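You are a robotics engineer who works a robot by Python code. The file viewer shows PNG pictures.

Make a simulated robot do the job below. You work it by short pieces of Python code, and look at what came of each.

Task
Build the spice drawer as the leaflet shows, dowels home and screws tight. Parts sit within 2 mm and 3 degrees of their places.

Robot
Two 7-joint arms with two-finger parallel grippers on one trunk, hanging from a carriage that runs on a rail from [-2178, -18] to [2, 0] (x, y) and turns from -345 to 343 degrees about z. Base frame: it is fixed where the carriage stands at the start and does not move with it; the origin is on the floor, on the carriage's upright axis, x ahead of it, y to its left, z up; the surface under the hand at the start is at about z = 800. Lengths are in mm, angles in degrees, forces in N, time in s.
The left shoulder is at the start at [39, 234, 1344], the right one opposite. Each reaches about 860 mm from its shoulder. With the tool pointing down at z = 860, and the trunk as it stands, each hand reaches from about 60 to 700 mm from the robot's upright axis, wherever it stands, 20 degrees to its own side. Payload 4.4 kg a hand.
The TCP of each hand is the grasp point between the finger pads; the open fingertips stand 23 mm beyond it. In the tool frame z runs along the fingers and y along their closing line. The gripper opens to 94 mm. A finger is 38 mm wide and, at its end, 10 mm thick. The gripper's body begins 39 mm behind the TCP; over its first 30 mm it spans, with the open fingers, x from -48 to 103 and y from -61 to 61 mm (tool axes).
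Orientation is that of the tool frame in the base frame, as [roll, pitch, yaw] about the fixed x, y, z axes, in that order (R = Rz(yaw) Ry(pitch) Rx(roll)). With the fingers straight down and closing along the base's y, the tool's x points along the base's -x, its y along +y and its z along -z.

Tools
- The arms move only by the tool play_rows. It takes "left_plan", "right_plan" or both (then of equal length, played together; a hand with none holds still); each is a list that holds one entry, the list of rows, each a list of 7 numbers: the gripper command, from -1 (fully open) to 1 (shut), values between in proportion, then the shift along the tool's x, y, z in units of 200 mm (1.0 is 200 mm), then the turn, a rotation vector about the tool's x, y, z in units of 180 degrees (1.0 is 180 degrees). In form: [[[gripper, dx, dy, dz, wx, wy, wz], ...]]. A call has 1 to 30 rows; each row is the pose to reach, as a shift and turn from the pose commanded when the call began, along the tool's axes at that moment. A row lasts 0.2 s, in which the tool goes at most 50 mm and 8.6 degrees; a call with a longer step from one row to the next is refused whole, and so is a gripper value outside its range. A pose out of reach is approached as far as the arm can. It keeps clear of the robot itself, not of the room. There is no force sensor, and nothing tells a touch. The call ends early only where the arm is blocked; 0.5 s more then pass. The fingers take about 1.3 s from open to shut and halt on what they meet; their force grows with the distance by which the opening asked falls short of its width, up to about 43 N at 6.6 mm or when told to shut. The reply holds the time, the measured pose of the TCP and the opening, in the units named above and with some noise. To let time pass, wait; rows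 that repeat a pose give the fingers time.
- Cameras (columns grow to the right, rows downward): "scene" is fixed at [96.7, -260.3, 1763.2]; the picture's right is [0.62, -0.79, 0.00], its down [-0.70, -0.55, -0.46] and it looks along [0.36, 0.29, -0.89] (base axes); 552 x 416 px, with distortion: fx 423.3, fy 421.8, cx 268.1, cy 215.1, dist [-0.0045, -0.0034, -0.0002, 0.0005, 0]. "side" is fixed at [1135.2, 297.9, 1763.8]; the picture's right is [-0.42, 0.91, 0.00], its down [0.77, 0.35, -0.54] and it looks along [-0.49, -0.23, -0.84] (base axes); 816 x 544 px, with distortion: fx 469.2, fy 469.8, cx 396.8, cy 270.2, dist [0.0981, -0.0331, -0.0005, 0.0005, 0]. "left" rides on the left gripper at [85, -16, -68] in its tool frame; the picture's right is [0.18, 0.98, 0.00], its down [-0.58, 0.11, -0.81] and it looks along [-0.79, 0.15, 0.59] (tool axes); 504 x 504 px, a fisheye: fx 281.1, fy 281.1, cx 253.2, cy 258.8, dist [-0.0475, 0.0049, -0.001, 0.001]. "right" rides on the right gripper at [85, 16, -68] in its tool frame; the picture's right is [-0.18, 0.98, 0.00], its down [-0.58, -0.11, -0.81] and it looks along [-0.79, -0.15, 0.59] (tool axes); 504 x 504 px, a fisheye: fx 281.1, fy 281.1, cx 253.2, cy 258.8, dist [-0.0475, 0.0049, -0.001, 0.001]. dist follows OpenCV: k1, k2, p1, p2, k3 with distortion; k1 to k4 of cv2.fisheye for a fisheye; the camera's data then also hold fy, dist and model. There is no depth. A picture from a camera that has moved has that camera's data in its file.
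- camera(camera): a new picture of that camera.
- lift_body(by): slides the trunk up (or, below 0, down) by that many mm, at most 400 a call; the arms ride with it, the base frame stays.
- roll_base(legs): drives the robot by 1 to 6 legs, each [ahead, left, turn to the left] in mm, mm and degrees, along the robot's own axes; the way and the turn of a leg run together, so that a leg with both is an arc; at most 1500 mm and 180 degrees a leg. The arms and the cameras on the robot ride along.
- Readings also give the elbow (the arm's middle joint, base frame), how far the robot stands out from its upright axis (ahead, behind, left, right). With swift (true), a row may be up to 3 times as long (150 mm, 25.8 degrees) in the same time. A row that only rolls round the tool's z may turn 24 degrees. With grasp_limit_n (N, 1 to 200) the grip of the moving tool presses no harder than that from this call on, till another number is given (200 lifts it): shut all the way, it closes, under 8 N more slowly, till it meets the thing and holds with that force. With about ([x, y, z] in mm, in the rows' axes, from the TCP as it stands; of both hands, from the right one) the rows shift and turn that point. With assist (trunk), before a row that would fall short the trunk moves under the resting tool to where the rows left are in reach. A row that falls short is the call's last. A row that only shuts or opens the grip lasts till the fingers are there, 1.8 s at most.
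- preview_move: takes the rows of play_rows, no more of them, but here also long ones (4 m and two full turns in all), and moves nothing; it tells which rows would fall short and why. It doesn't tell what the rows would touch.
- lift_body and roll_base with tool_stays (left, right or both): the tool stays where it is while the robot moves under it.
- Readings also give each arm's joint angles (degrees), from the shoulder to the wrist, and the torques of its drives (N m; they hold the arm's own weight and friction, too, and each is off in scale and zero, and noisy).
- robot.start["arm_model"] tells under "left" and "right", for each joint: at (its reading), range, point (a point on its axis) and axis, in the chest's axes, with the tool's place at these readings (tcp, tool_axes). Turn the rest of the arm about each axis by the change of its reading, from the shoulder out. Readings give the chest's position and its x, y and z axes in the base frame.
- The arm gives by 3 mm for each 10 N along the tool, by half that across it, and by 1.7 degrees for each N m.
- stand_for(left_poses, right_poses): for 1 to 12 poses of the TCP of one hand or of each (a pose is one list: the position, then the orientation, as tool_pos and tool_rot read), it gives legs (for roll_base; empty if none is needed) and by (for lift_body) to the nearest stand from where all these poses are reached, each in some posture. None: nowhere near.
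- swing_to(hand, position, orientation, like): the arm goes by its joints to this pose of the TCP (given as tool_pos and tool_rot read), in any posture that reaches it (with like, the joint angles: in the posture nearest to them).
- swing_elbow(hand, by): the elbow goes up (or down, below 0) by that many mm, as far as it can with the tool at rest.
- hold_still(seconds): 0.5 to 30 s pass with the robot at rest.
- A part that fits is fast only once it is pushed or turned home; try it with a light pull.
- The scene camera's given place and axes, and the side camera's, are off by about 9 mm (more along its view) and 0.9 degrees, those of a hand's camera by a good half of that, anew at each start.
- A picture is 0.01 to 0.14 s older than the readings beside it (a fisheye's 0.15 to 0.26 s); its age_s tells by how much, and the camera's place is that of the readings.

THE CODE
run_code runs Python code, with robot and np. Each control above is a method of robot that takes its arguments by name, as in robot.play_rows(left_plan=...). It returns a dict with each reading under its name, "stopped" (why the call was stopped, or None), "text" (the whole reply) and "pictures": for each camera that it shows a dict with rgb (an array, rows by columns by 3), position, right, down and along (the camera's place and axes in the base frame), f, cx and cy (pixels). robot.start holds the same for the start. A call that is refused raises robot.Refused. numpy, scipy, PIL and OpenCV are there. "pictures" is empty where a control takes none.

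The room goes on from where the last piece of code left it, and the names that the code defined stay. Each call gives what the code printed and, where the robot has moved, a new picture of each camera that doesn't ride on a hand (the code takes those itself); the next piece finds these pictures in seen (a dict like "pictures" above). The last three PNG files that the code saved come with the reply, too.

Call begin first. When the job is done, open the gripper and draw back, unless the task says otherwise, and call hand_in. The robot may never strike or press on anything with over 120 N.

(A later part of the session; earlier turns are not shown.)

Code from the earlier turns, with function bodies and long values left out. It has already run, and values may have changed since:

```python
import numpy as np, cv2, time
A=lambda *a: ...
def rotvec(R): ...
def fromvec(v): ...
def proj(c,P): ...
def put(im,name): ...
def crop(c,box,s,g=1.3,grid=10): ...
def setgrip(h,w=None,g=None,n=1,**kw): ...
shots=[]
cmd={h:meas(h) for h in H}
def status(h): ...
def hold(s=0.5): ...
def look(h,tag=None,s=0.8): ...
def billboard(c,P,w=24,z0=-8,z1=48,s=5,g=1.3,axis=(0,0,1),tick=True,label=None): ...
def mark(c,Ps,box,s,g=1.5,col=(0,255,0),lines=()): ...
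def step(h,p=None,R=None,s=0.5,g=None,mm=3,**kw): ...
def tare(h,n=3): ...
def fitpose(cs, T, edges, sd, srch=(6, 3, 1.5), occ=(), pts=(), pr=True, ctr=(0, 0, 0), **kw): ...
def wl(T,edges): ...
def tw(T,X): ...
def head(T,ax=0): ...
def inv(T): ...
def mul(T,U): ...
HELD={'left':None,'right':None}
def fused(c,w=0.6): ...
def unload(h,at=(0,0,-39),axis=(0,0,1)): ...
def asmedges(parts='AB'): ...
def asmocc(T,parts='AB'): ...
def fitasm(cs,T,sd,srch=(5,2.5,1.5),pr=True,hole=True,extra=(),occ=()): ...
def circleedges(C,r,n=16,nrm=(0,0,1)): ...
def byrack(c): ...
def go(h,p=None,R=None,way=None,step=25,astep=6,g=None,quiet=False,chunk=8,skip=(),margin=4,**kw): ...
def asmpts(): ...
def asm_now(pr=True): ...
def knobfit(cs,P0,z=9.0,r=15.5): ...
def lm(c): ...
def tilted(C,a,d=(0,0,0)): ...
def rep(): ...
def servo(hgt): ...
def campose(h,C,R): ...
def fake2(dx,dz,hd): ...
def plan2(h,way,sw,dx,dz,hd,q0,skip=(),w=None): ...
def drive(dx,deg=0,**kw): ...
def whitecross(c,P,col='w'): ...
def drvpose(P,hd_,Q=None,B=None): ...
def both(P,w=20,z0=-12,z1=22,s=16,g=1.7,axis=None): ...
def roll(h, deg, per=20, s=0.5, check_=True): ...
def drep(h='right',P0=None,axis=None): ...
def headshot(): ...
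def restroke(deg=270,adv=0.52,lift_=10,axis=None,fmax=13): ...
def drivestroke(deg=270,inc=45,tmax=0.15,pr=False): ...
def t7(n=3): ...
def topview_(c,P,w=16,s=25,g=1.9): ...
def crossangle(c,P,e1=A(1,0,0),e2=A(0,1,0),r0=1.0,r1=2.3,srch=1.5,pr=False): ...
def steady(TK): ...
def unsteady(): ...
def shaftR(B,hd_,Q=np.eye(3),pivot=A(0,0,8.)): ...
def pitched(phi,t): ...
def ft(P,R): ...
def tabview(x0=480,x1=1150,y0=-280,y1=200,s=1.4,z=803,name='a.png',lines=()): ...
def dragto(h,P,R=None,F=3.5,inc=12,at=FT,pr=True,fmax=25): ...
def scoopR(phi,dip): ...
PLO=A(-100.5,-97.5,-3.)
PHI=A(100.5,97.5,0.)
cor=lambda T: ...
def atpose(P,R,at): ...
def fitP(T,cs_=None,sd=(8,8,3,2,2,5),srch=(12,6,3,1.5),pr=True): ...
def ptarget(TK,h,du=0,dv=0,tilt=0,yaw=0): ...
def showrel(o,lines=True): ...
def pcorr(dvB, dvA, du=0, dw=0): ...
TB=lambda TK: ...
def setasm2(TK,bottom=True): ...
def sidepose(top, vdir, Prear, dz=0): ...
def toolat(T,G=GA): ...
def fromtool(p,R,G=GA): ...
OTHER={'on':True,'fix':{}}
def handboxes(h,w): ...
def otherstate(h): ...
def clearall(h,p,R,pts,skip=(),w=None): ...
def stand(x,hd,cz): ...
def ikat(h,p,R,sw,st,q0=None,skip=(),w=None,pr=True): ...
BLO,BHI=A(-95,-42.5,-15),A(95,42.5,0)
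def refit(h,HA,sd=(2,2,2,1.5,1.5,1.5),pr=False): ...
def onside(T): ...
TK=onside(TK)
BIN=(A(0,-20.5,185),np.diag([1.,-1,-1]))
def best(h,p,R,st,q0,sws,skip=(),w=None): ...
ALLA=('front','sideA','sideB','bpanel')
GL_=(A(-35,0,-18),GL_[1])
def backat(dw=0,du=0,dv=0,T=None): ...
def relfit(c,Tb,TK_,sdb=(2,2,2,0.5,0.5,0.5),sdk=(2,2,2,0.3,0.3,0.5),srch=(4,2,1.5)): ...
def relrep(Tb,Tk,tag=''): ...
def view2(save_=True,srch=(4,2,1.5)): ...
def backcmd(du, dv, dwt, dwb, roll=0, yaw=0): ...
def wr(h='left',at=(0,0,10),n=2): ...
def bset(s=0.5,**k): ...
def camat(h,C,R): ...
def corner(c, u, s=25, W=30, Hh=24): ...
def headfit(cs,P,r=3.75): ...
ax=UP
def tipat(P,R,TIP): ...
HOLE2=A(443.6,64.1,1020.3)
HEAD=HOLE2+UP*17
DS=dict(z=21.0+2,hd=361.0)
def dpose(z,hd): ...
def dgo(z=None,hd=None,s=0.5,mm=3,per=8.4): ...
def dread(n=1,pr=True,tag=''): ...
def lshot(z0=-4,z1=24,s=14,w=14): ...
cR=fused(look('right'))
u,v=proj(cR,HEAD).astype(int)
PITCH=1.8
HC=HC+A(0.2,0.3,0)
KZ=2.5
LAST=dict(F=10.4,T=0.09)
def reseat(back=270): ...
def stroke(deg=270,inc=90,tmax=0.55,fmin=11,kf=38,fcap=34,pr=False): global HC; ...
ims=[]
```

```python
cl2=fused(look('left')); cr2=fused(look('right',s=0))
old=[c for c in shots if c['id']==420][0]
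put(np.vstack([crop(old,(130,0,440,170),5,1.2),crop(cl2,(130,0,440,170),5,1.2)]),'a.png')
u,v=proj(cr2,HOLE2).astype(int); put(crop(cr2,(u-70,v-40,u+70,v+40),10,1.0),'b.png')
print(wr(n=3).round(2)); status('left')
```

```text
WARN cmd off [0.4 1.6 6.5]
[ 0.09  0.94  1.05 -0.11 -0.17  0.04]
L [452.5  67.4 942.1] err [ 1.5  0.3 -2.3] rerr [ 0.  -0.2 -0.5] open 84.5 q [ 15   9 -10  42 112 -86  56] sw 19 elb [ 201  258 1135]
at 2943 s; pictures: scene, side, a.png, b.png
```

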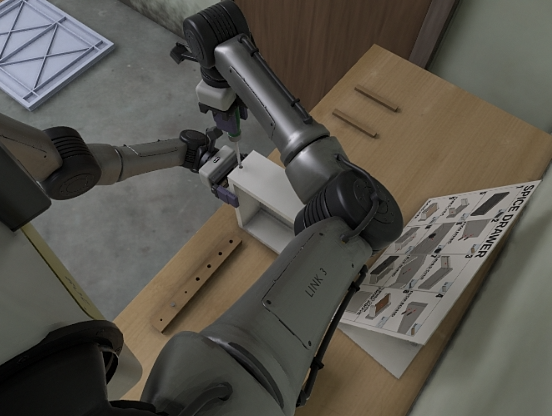

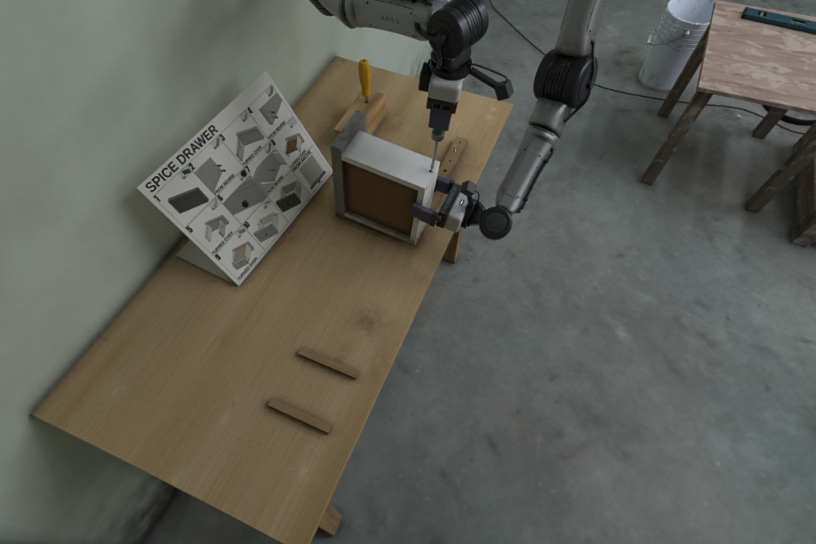

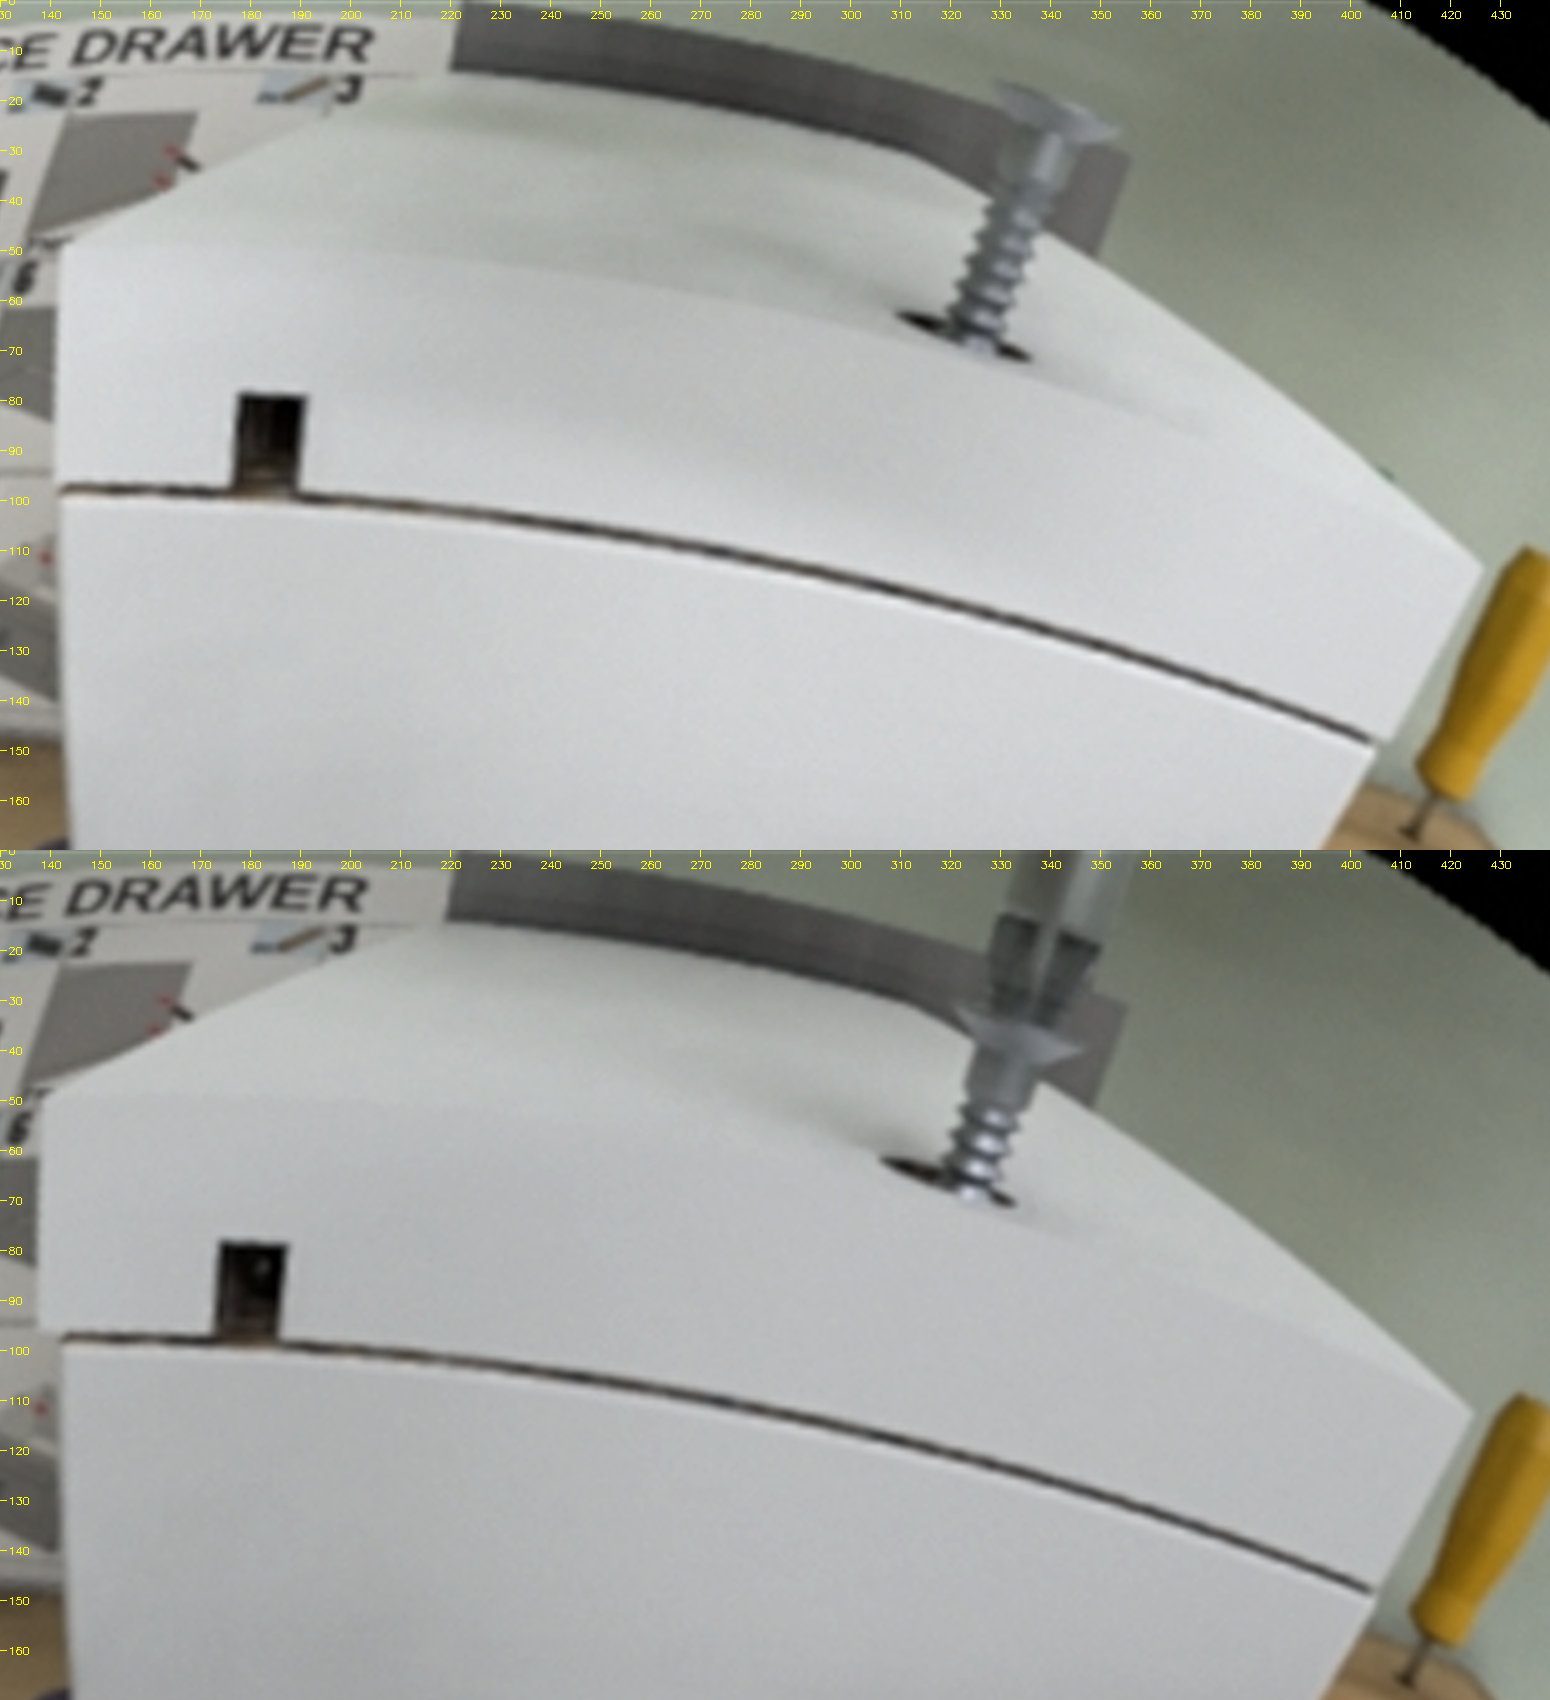

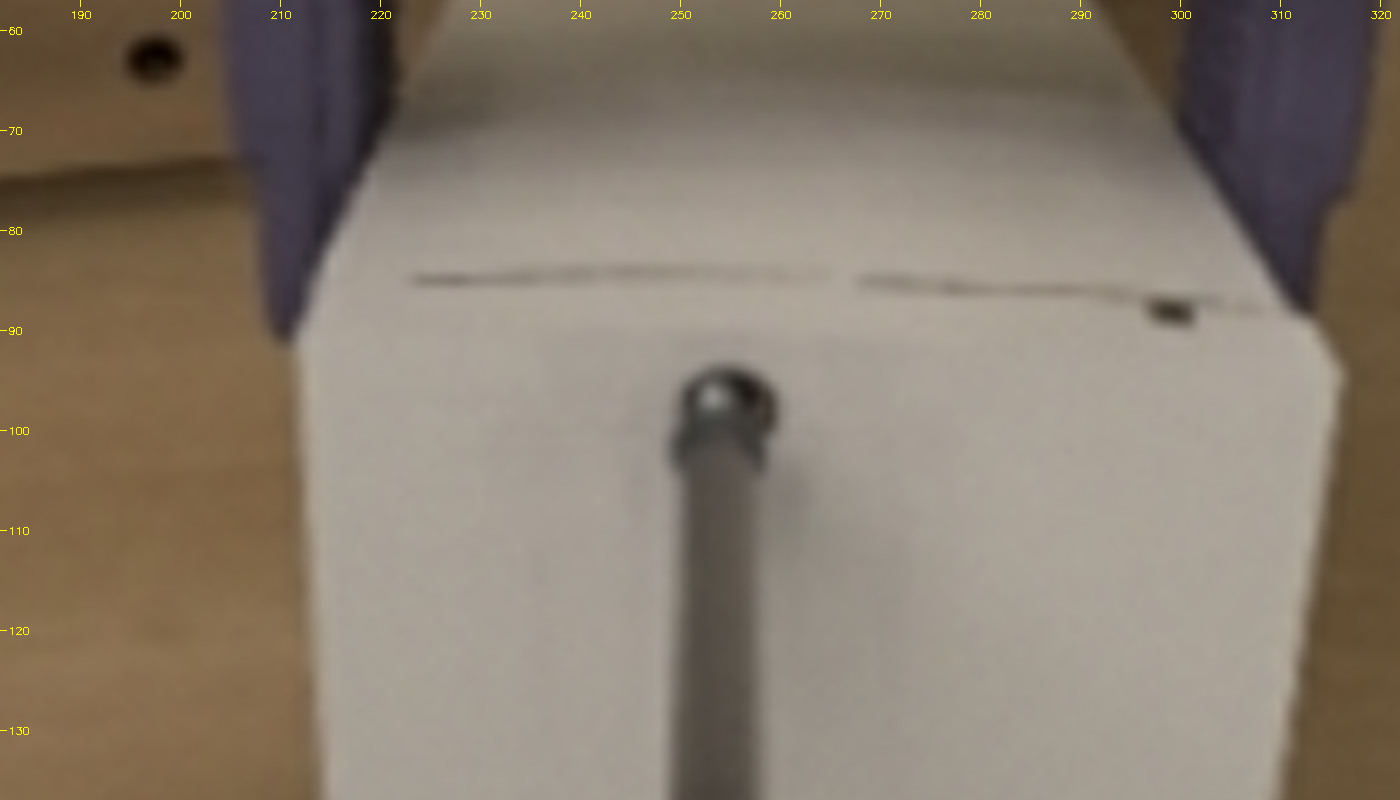

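```python
setgrip('left',g=-1); hold(0.5); HELD['left']=None
status('left')
OTHER['on']=True
c=fused(look('left')); 
Tk=TK
for s in (3,2,1.5): Tk=fitpose([c],Tk,asmedges(),(2,2,1,0.1,0.1,0.5),srch=(s,),occ=asmocc(Tk)+[(TB(Tk),PLO,PHI),(backat(T=Tk),BLO,BHI)],pr=False,ctr=(0,-20,190))
print(tw(Tk,(-110,-13,192.5)),head(Tk,1))
GJ=(A(-91,0,-15),GL_[1]); gj=mul(backat(T=Tk),GJ); print(gj[0],cmd['left'][0],rotvec(gj[1]@cmd['left'][1].T))
tare('left')
go('left',gj[0],gj[1],step=10,skip=ALLA+('back','wscrew'))
print(wr().round(2)); dread(2)
c=fused(look('left')); put(mark(c,[],(0,0,504,504),2,1.1,lines=wl(Tk,asmedges())),'a.png')
```

```text
L [451.4  66.6 943.7] err [ 0.4 -0.5 -0.7] rerr [ 0.1 -0.2  0.1] open 94.1 q [ 14   9 -10  43 112 -86  56] sw 19 elb [ 194  260 1134]
L [451.4  66.6 943.6] err [ 0.4 -0.5 -0.8] rerr [ 0.  -0.2  0. ] open 94.1 q [ 14   9 -10  43 112 -86  56] sw 19 elb [ 198  259 1135]
[ 443.75   66.71 1020.85] -179.8425265110272
[ 451.3    72.77 1001.36] [450.98  67.15 944.4 ] [ 0.6  -0.34  0.17]
L [ 451.5   72.7 1000.6] err [ 0.2 -0.1 -0.8] rerr [ 0.1 -0.3 -0.3] open 94.1 q [  8  12  -9  64 111 -81  69] sw 21 elb [ 157  285 1126]
[-1.93  2.31  0.3  -0.39 -0.37  0.03]
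 hd 101 z   2.3 tip   8.9 F 13.7 side [-0.5 -0.4] T 0.09 lag 0.3 q7 152 sw 58
at 2950 s; pictures: scene, side, a.png
```

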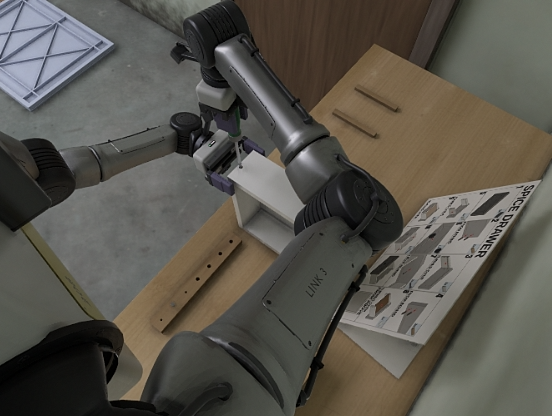

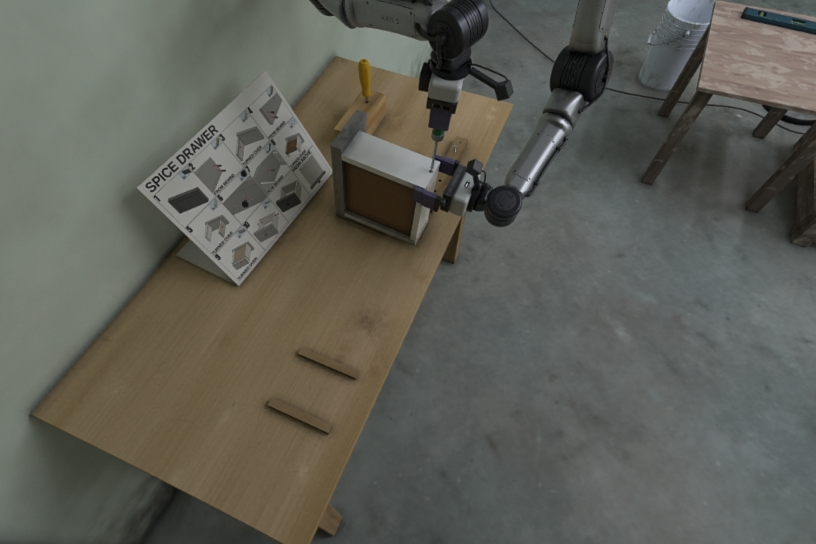

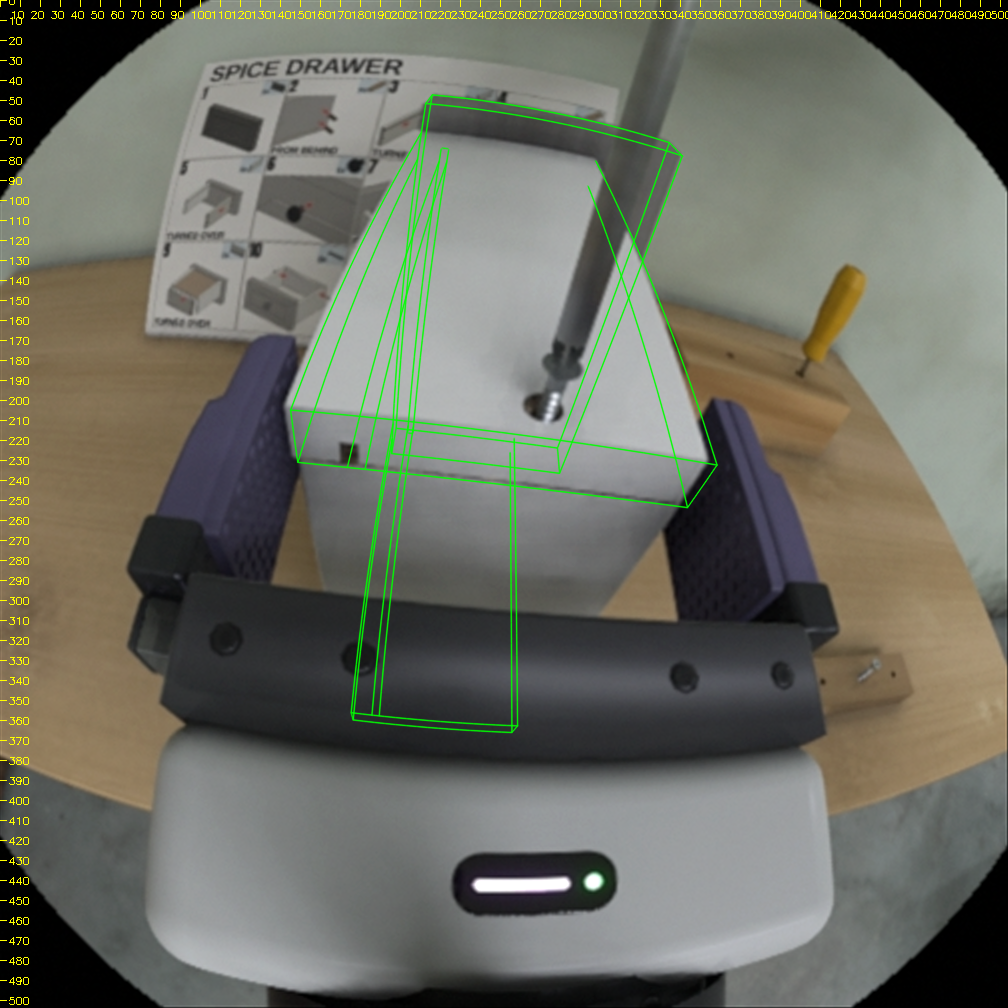

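```python
def fitK(c,T,sd=(2,2,1,0.15,0.15,0.5),srch=(5,3,2,1.5),ctr=(0,-20,190)):
    for s in srch: T=fitpose([c],T,asmedges(),sd,srch=(s,),occ=asmocc(T)+[(TB(T),PLO,PHI),(backat(T=T),BLO,BHI)],pr=False,ctr=ctr)
    return T
Tk=fitK(c,TK); print(tw(Tk,(-110,-13,192.5)),head(Tk,1)); X=mul(inv(Tk),c['T']); print(X[0],rotvec(X[1]@(BIN[1]@GL_[1]).T))
dv=-20.5-X[0][1]; rot=rotvec(X[1]@(BIN[1]@GL_[1]).T)
step('left',cmd['left'][0]+Tk[1][:,1]*dv,fromvec(-Tk[1]@A(rot[0],0,rot[2]))@cmd['left'][1]); tare('left')
HC=A(445.5,63.5,HC[2]); dgo(); 
setgrip('left',g=1,grasp_limit_n=200); hold(0.5); print(wr(n=3).round(2)); dread(2)
c=fused(look('left')); Tk=fitK(c,Tk); HOLE2=tw(Tk,(-110,-13,192.5)); print(HOLE2)
put(crop(c,(130,150,380,280),7,1.3),'a.png')
```

```text
[ 445.36   65.34 1020.64] 179.77631016886932
[-91.41 -19.03 201.16] [-0.29 -0.14 -0.54]
L [ 452.2   73.2 1001.1] err [-0.6  0.4 -0.3] rerr [ 0.1 -0.2  0.2] open 84.8 q [  8  12  -9  64 111 -81  70] sw 21 elb [ 161  285 1121]
[-3.12  2.72 -0.32 -0.15 -0.06  0.04]
 hd 101 z   2.3 tip   9.5 F 13.8 side [-0.6 -0.2] T 0.01 lag 0.2 q7 152 sw 58
[ 444.9    65.2  1020.32]
at 2958 s; pictures: scene, side, a.png
```

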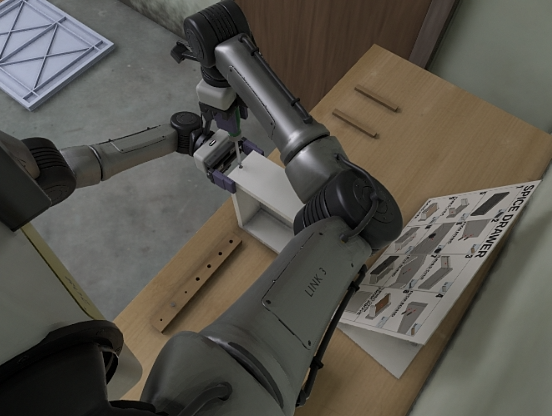

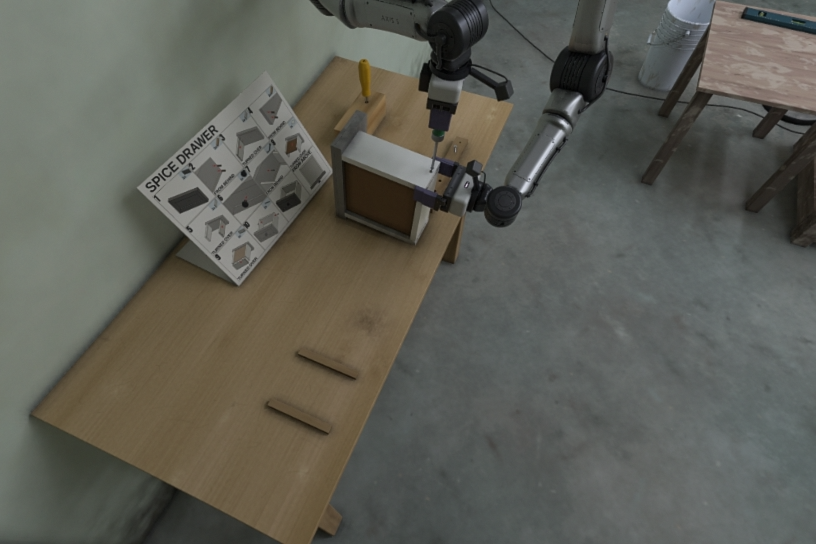

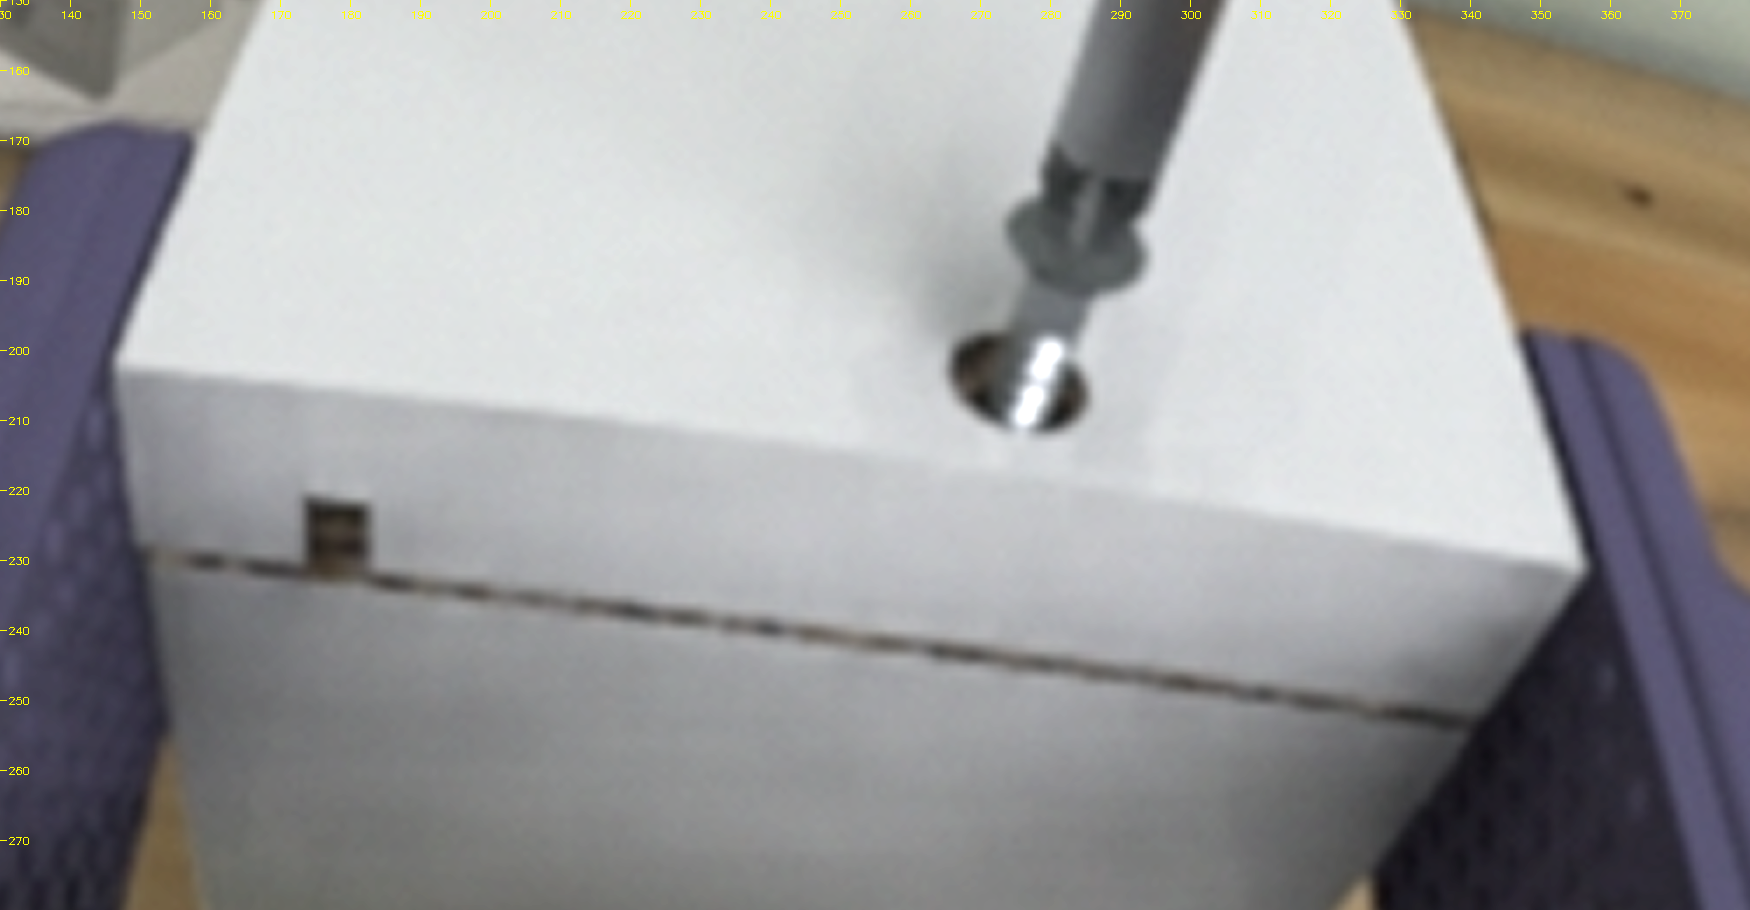

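```python
def stroke(deg=270,inc=90,tmax=0.55,fmin=11,kf=38,fcap=34,pr=False):
    done=0
    while done<deg-1e-6:
        d=min(inc,deg-done); Ft=min(fcap,max(fmin,8+kf*LAST['T']))
        dz=np.clip((Ft-LAST['F'])/KZ*0.7,-1,3)
        if dz>0.6: dgo(z=DS['z']-dz,s=0); dz=0
        dgo(hd=DS['hd']-d,z=DS['z']-PITCH*d/360-dz); done+=d
        fa,fl,T,zt=dread(2,pr=pr or done>=deg-1e-6); LAST.update(F=fa,T=abs(T))
        if abs(T)>tmax or np.linalg.norm(fl)>5:
            dread(1,tag='limit'); return False
    return True
def lshot(z0=-6,z1=18,s=16,w=16):
    c=fused(look('left',s=0)); return billboard(c,HOLE2,w=w,z0=z0,z1=z1,s=s,g=1.3,axis=ax)[0]
ims=[lshot()]
for i in range(6):
    reseat(); ok=stroke(); ims.append(lshot())
    if not ok: break
print(wr().round(2)); put(np.hstack(ims),'a.png')
```

```text
seat hd 371 z   2.3 tip   9.0 F 14.7 side [-1.2 -0.3] T 0.02 lag 0.2 q7 -109 sw 91
 hd 101 z   0.2 tip   7.6 F 15.0 side [-0.5 -0.1] T 0.22 lag 0.7 q7 151 sw 56
seat hd 371 z   0.2 tip   7.5 F 16.7 side [-1.5 -0.4] T 0.09 lag 0.3 q7 -109 sw 90
 hd 101 z  -2.0 tip   6.5 F 15.0 side [ 0.2 -0.7] T 0.24 lag 0.7 q7 150 sw 55
seat hd 371 z  -2.0 tip   5.5 F 18.8 side [-0.8 -1.1] T 0.11 lag 0.3 q7 -109 sw 90
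 hd 101 z  -4.5 tip   4.7 F 18.7 side [-0.1 -0.2] T 0.27 lag 0.5 q7 150 sw 53
seat hd 371 z  -4.5 tip   4.3 F 20.5 side [-1.3 -0.4] T 0.14 lag -0.0 q7 -109 sw 90
 hd 101 z  -5.0 tip   2.2 F 17.6 side [-0.6 -0.3] T 0.30 lag 0.8 q7 150 sw 56
seat hd 371 z  -5.0 tip   3.1 F 18.9 side [-1.5 -0.4] T 0.11 lag 0.2 q7 -109 sw 90
 hd 101 z  -6.8 tip   1.2 F 17.3 side [-0.6 -0.4] T 0.33 lag 0.7 q7 150 sw 54
seat hd 371 z  -6.8 tip   2.2 F 18.5 side [-1.1 -0.6] T 0.04 lag 0.2 q7 -109 sw 89
 hd 101 z  -8.9 tip   1.0 F 19.4 side [-0.1  0.1] T 0.38 lag 1.0 q7 148 sw 52
[-2.47  0.53  0.29  0.25  0.17 -0.03]
at 3095 s; pictures: scene, side, a.png
```

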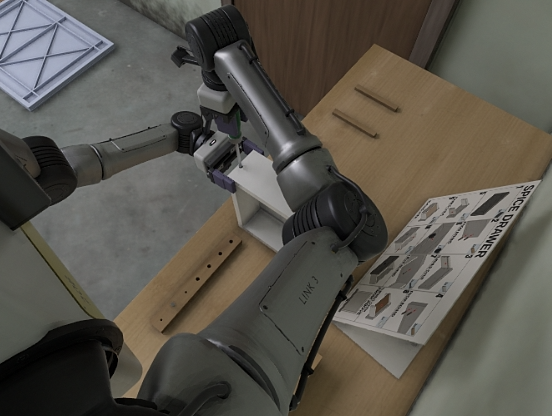

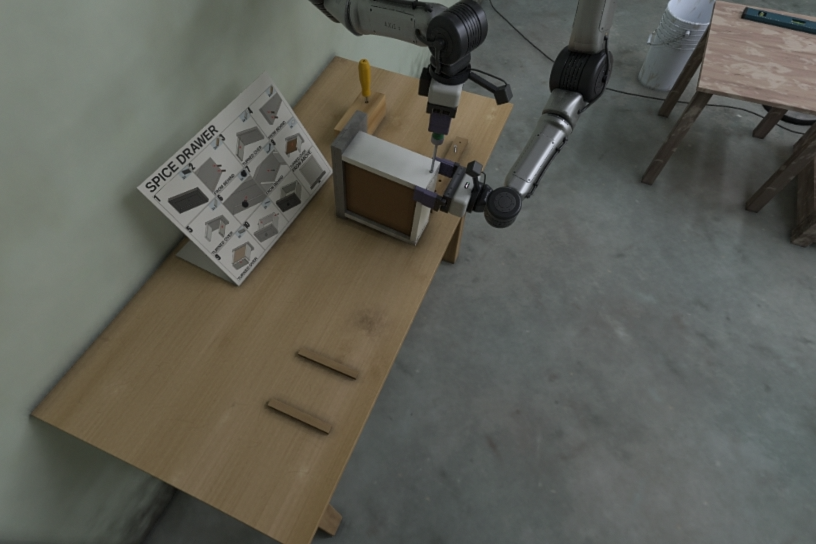

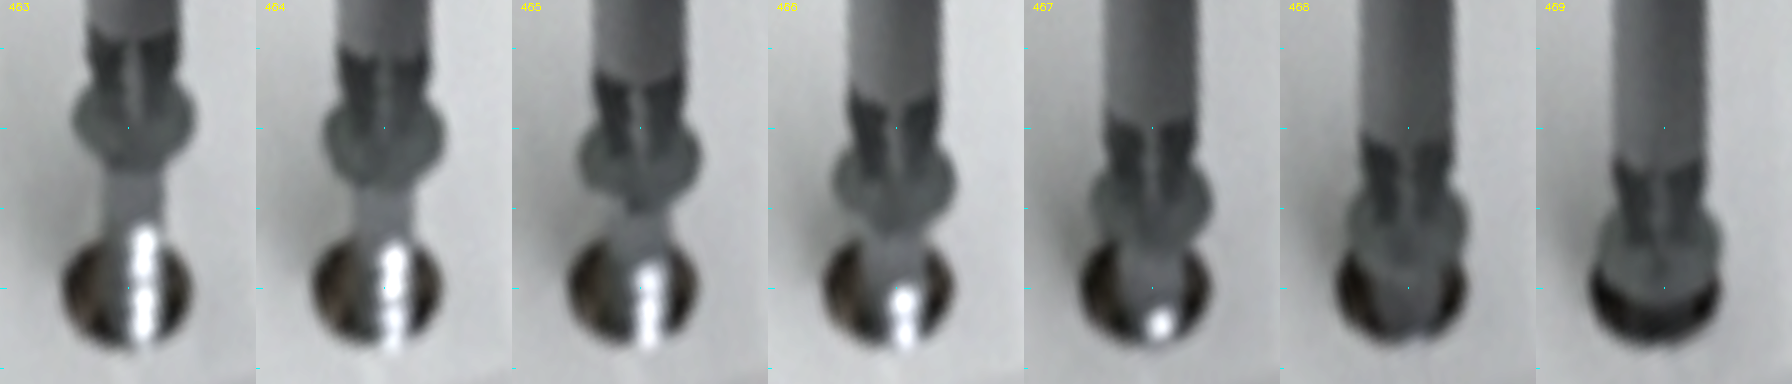

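```python
ims=[]
for i in range(2):
    reseat(); ok=stroke(inc=45,tmax=0.62,pr=True); ims.append(lshot())
    if not ok: break
print(wr().round(2)); put(np.hstack(ims),'a.png')
c=fused(look('left')); put(crop(c,(130,150,380,280),7,1.3),'b.png')
```

```text
seat hd 371 z  -8.9 tip   0.6 F 21.3 side [-1.5 -0.9] T 0.14 lag 0.2 q7 -109 sw 90
 hd 326 z  -9.9 tip   0.5 F 22.8 side [-1.7 -0.5] T 0.35 lag 0.6 q7 -65 sw 87
 hd 281 z  -9.7 tip   1.1 F 21.3 side [-1.3 -0.7] T 0.38 lag 0.7 q7 -21 sw 82
 hd 236 z -10.2 tip  -0.6 F 20.1 side [-1.4 -0.3] T 0.36 lag 0.7 q7 22 sw 77
 hd 191 z -11.0 tip  -0.8 F 22.9 side [-1.3 -0.7] T 0.38 lag 0.8 q7 65 sw 71
 hd 146 z -11.1 tip  -0.8 F 22.4 side [-0.5  0.1] T 0.38 lag 0.8 q7 108 sw 65
 hd 101 z -11.3 tip  -0.6 F 22.1 side [-0.1 -0.4] T 0.38 lag 0.9 q7 150 sw 56
seat hd 371 z -11.3 tip  -0.2 F 24.2 side [-1.9 -1.2] T 0.18 lag 0.1 q7 -109 sw 90
 hd 326 z -11.6 tip  -0.3 F 23.3 side [-1.9 -1.1] T 0.39 lag 0.5 q7 -65 sw 86
 hd 281 z -11.7 tip  -1.8 F 23.3 side [-1.8 -1.1] T 0.41 lag 0.9 q7 -21 sw 82
 hd 236 z -11.9 tip  -1.1 F 23.0 side [-1.1 -0.6] T 0.39 lag 0.7 q7 22 sw 77
 hd 191 z -12.1 tip  -1.2 F 22.5 side [-1.3 -0.3] T 0.40 lag 0.9 q7 65 sw 70
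 hd 146 z -12.6 tip  -2.0 F 22.6 side [-1. -1.] T 0.43 lag 0.8 q7 107 sw 62
 hd 101 z -13.3 tip  -1.6 F 24.1 side [-1. -1.] T 0.42 lag 0.9 q7 149 sw 53
[-0.67  1.11  1.1   0.27  0.17 -0.01]
at 3153 s; pictures: scene, side, a.png, b.png
```

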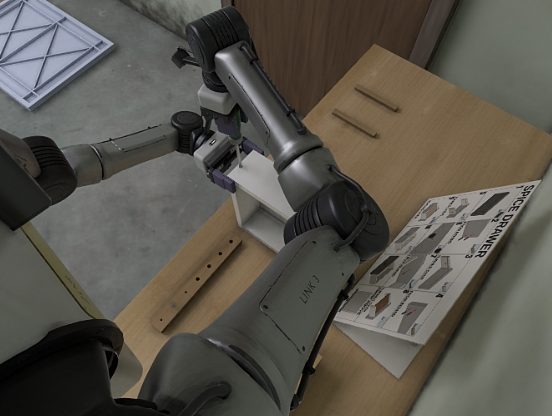

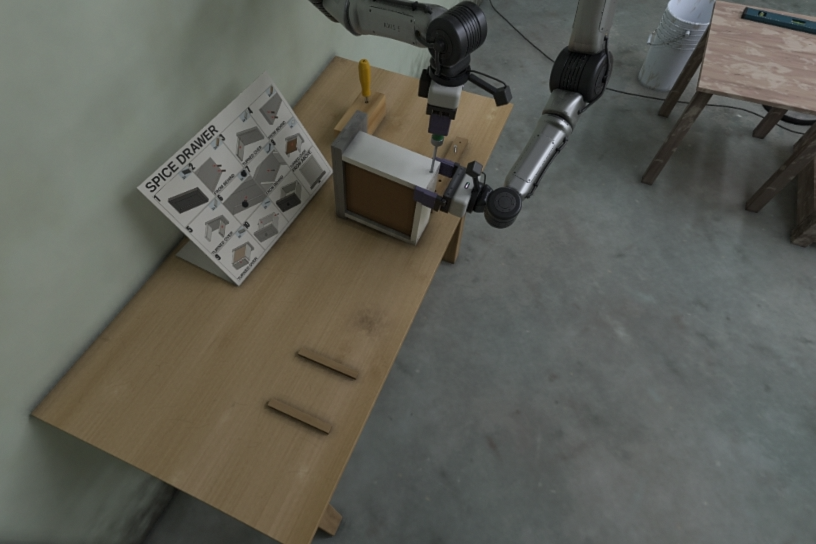

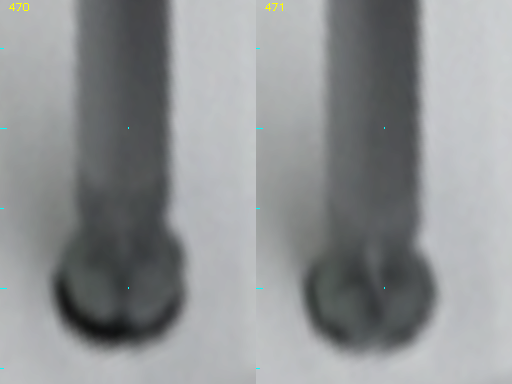

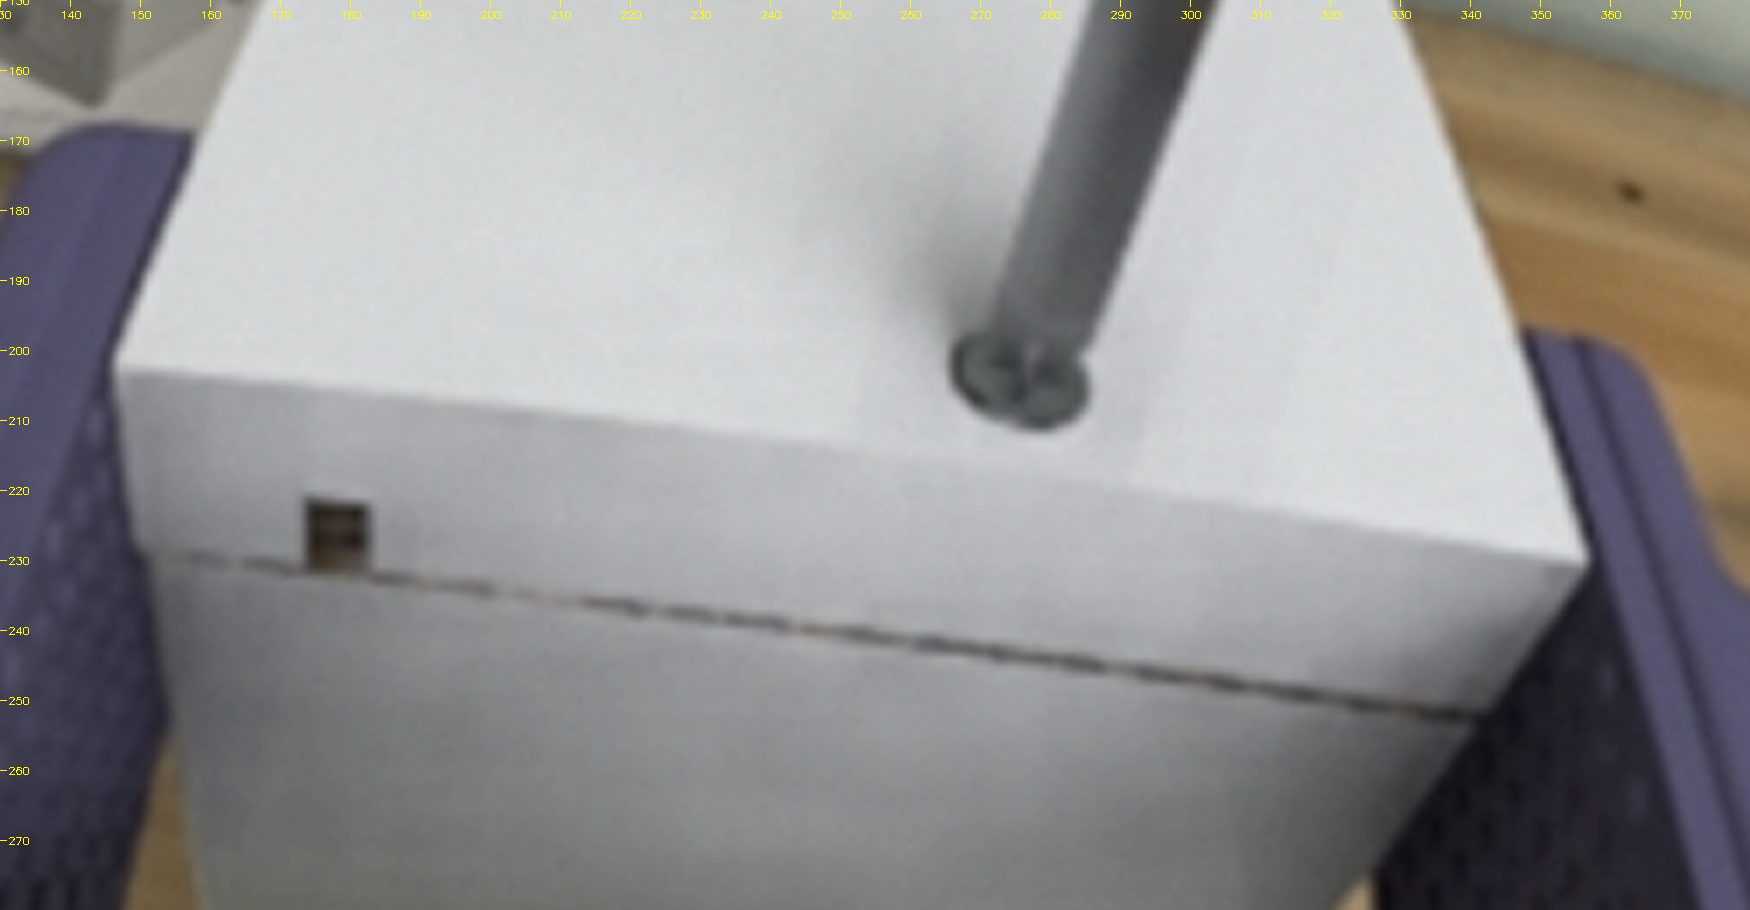

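```python
ims=[]
reseat(); ok=stroke(inc=22.5,tmax=0.85,pr=True,fcap=40,kf=36); ims.append(lshot())
print(wr().round(2)); put(np.hstack(ims),'a.png')
c=fused(look('left')); put(crop(c,(130,150,380,280),7,1.3),'b.png')
```

```text
seat hd 371 z -13.3 tip  -1.7 F 23.9 side [-1.6 -1.1] T 0.18 lag 0.5 q7 -109 sw 89
 hd 348 z -13.2 tip  -1.2 F 25.7 side [-1.6 -1.3] T 0.40 lag 1.0 q7 -88 sw 87
 hd 326 z -12.5 tip  -1.3 F 23.6 side [-1.5 -1.1] T 0.42 lag 0.7 q7 -65 sw 85
 hd 304 z -12.4 tip  -3.7 F 23.9 side [-1.9 -0.7] T 0.44 lag 0.9 q7 -44 sw 83
 hd 281 z -12.6 tip  -3.8 F 23.0 side [-1.4 -0.9] T 0.44 lag 1.2 q7 -22 sw 81
 hd 258 z -13.0 tip  -3.7 F 22.7 side [-1.8 -0.6] T 0.42 lag 1.1 q7 0 sw 78
 hd 236 z -13.2 tip  -3.8 F 22.8 side [-1.6 -0.6] T 0.45 lag 1.2 q7 21 sw 75
 hd 214 z -13.7 tip  -2.5 F 25.0 side [-1.1 -0.6] T 0.43 lag 1.0 q7 42 sw 72
 hd 191 z -13.5 tip  -3.4 F 22.7 side [-1.6 -0.7] T 0.42 lag 0.7 q7 65 sw 69
 hd 168 z -13.7 tip  -3.5 F 23.1 side [-1.4 -0.3] T 0.38 lag 0.9 q7 86 sw 66
 hd 146 z -13.5 tip  -3.1 F 22.4 side [-0.7  0.3] T 0.36 lag 1.1 q7 107 sw 61
 hd 124 z -13.2 tip  -3.2 F 20.2 side [-0.7 -0.2] T 0.35 lag 0.9 q7 128 sw 57
 hd 101 z -13.4 tip  -3.2 F 19.9 side [-1.3 -0.4] T 0.42 lag 0.8 q7 149 sw 52
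[ 0.87 -1.76  1.65  0.56  0.29  0.01]
at 3190 s; pictures: scene, side, a.png, b.png
```

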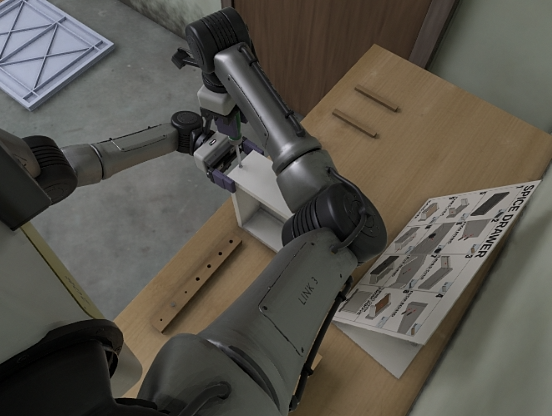

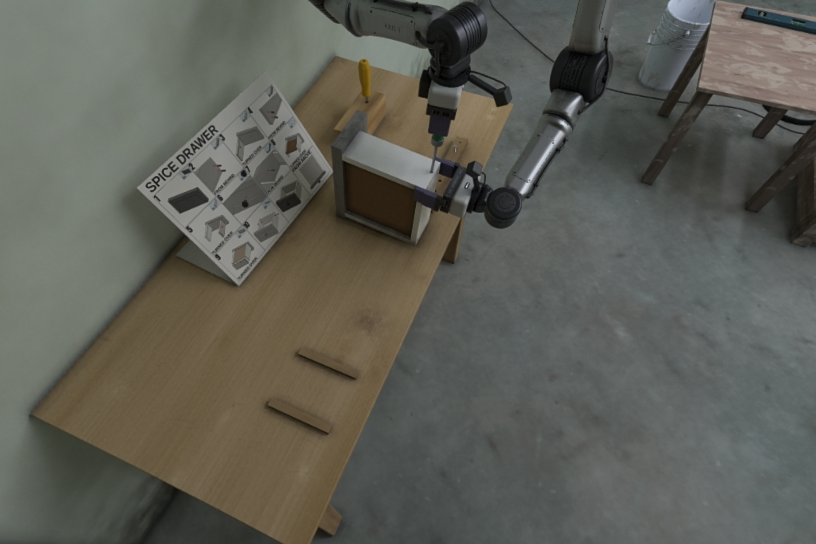

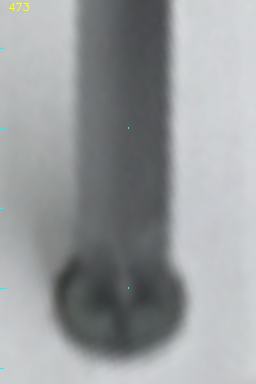

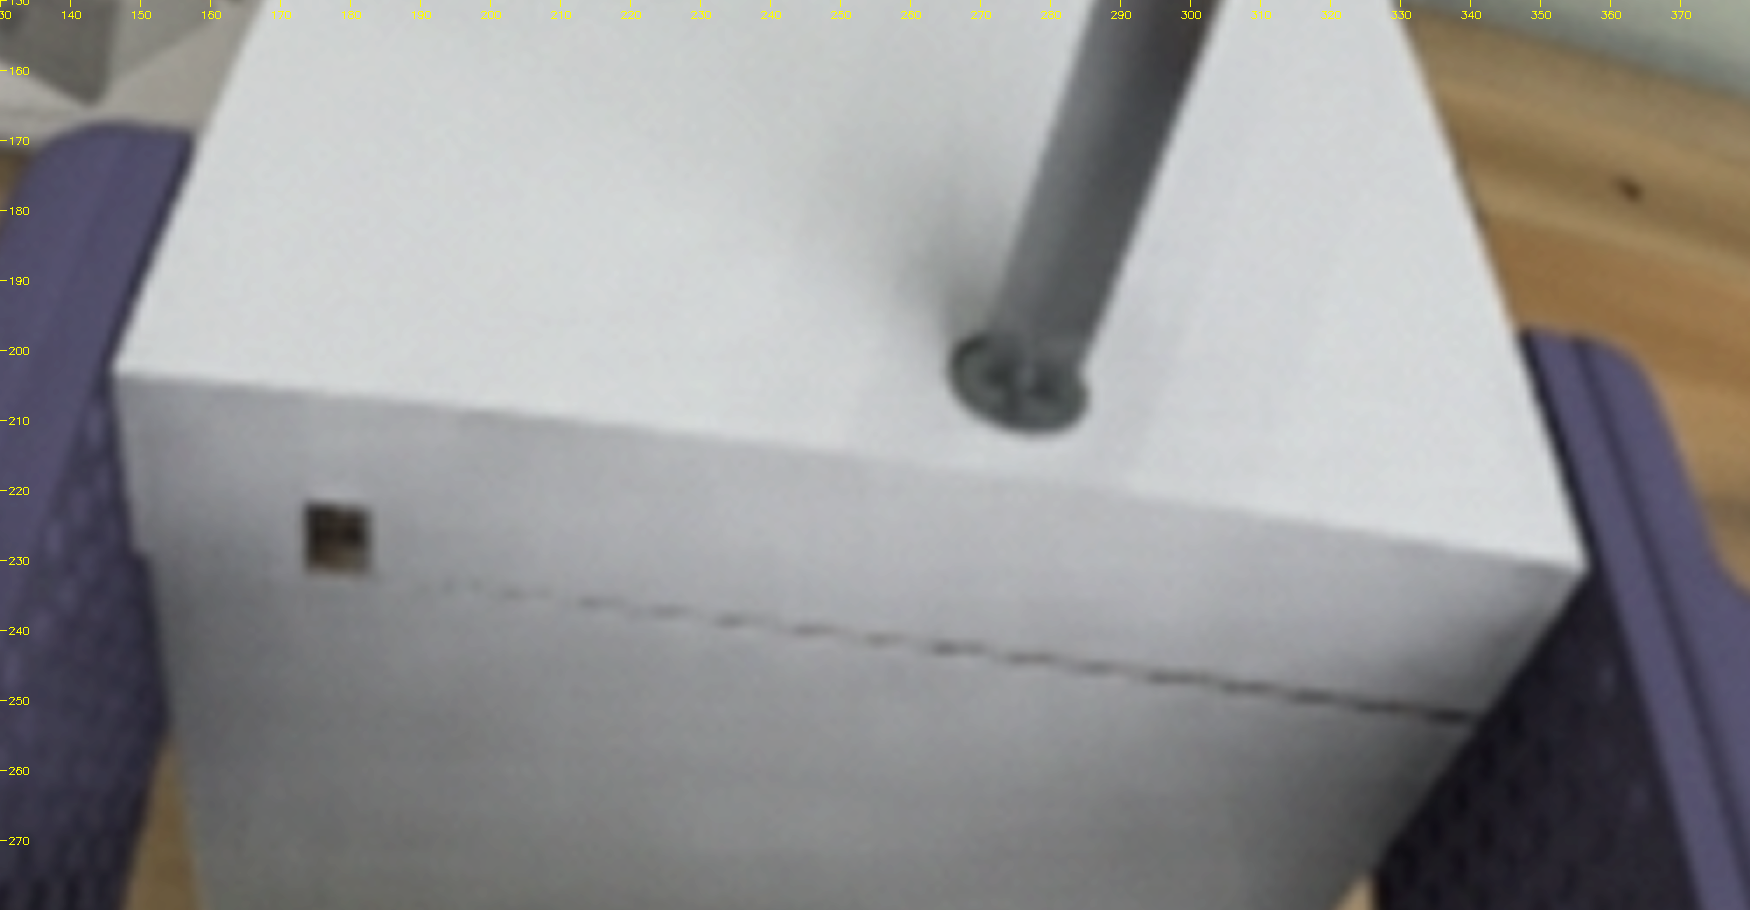

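```python
reseat(); ok=stroke(deg=135,inc=15,tmax=0.8,pr=True,fcap=40,kf=36,fmin=23)
print(wr().round(2))
c=fused(look('left')); put(crop(c,(130,150,380,280),7,1.3),'b.png')
```

```text
seat hd 371 z -13.4 tip  -3.5 F 21.4 side [-1.3 -0.9] T 0.13 lag 0.3 q7 -109 sw 90
 hd 356 z -14.3 tip  -4.2 F 22.7 side [-1.3 -0.8] T 0.61 lag 1.1 q7 -95 sw 90
 hd 341 z -16.4 tip  -4.2 F 29.9 side [-1.7 -1.5] T 0.89 lag 1.5 q7 -81 sw 88
limit hd 341 z -16.4 tip  -4.2 F 29.8 side [-1.8 -1.5] T 0.95 lag 1.5 q7 -81 sw 88
[ 5.38 -0.53  1.2   0.46  0.31  0.02]
at 3207 s; pictures: scene, side, b.png
```

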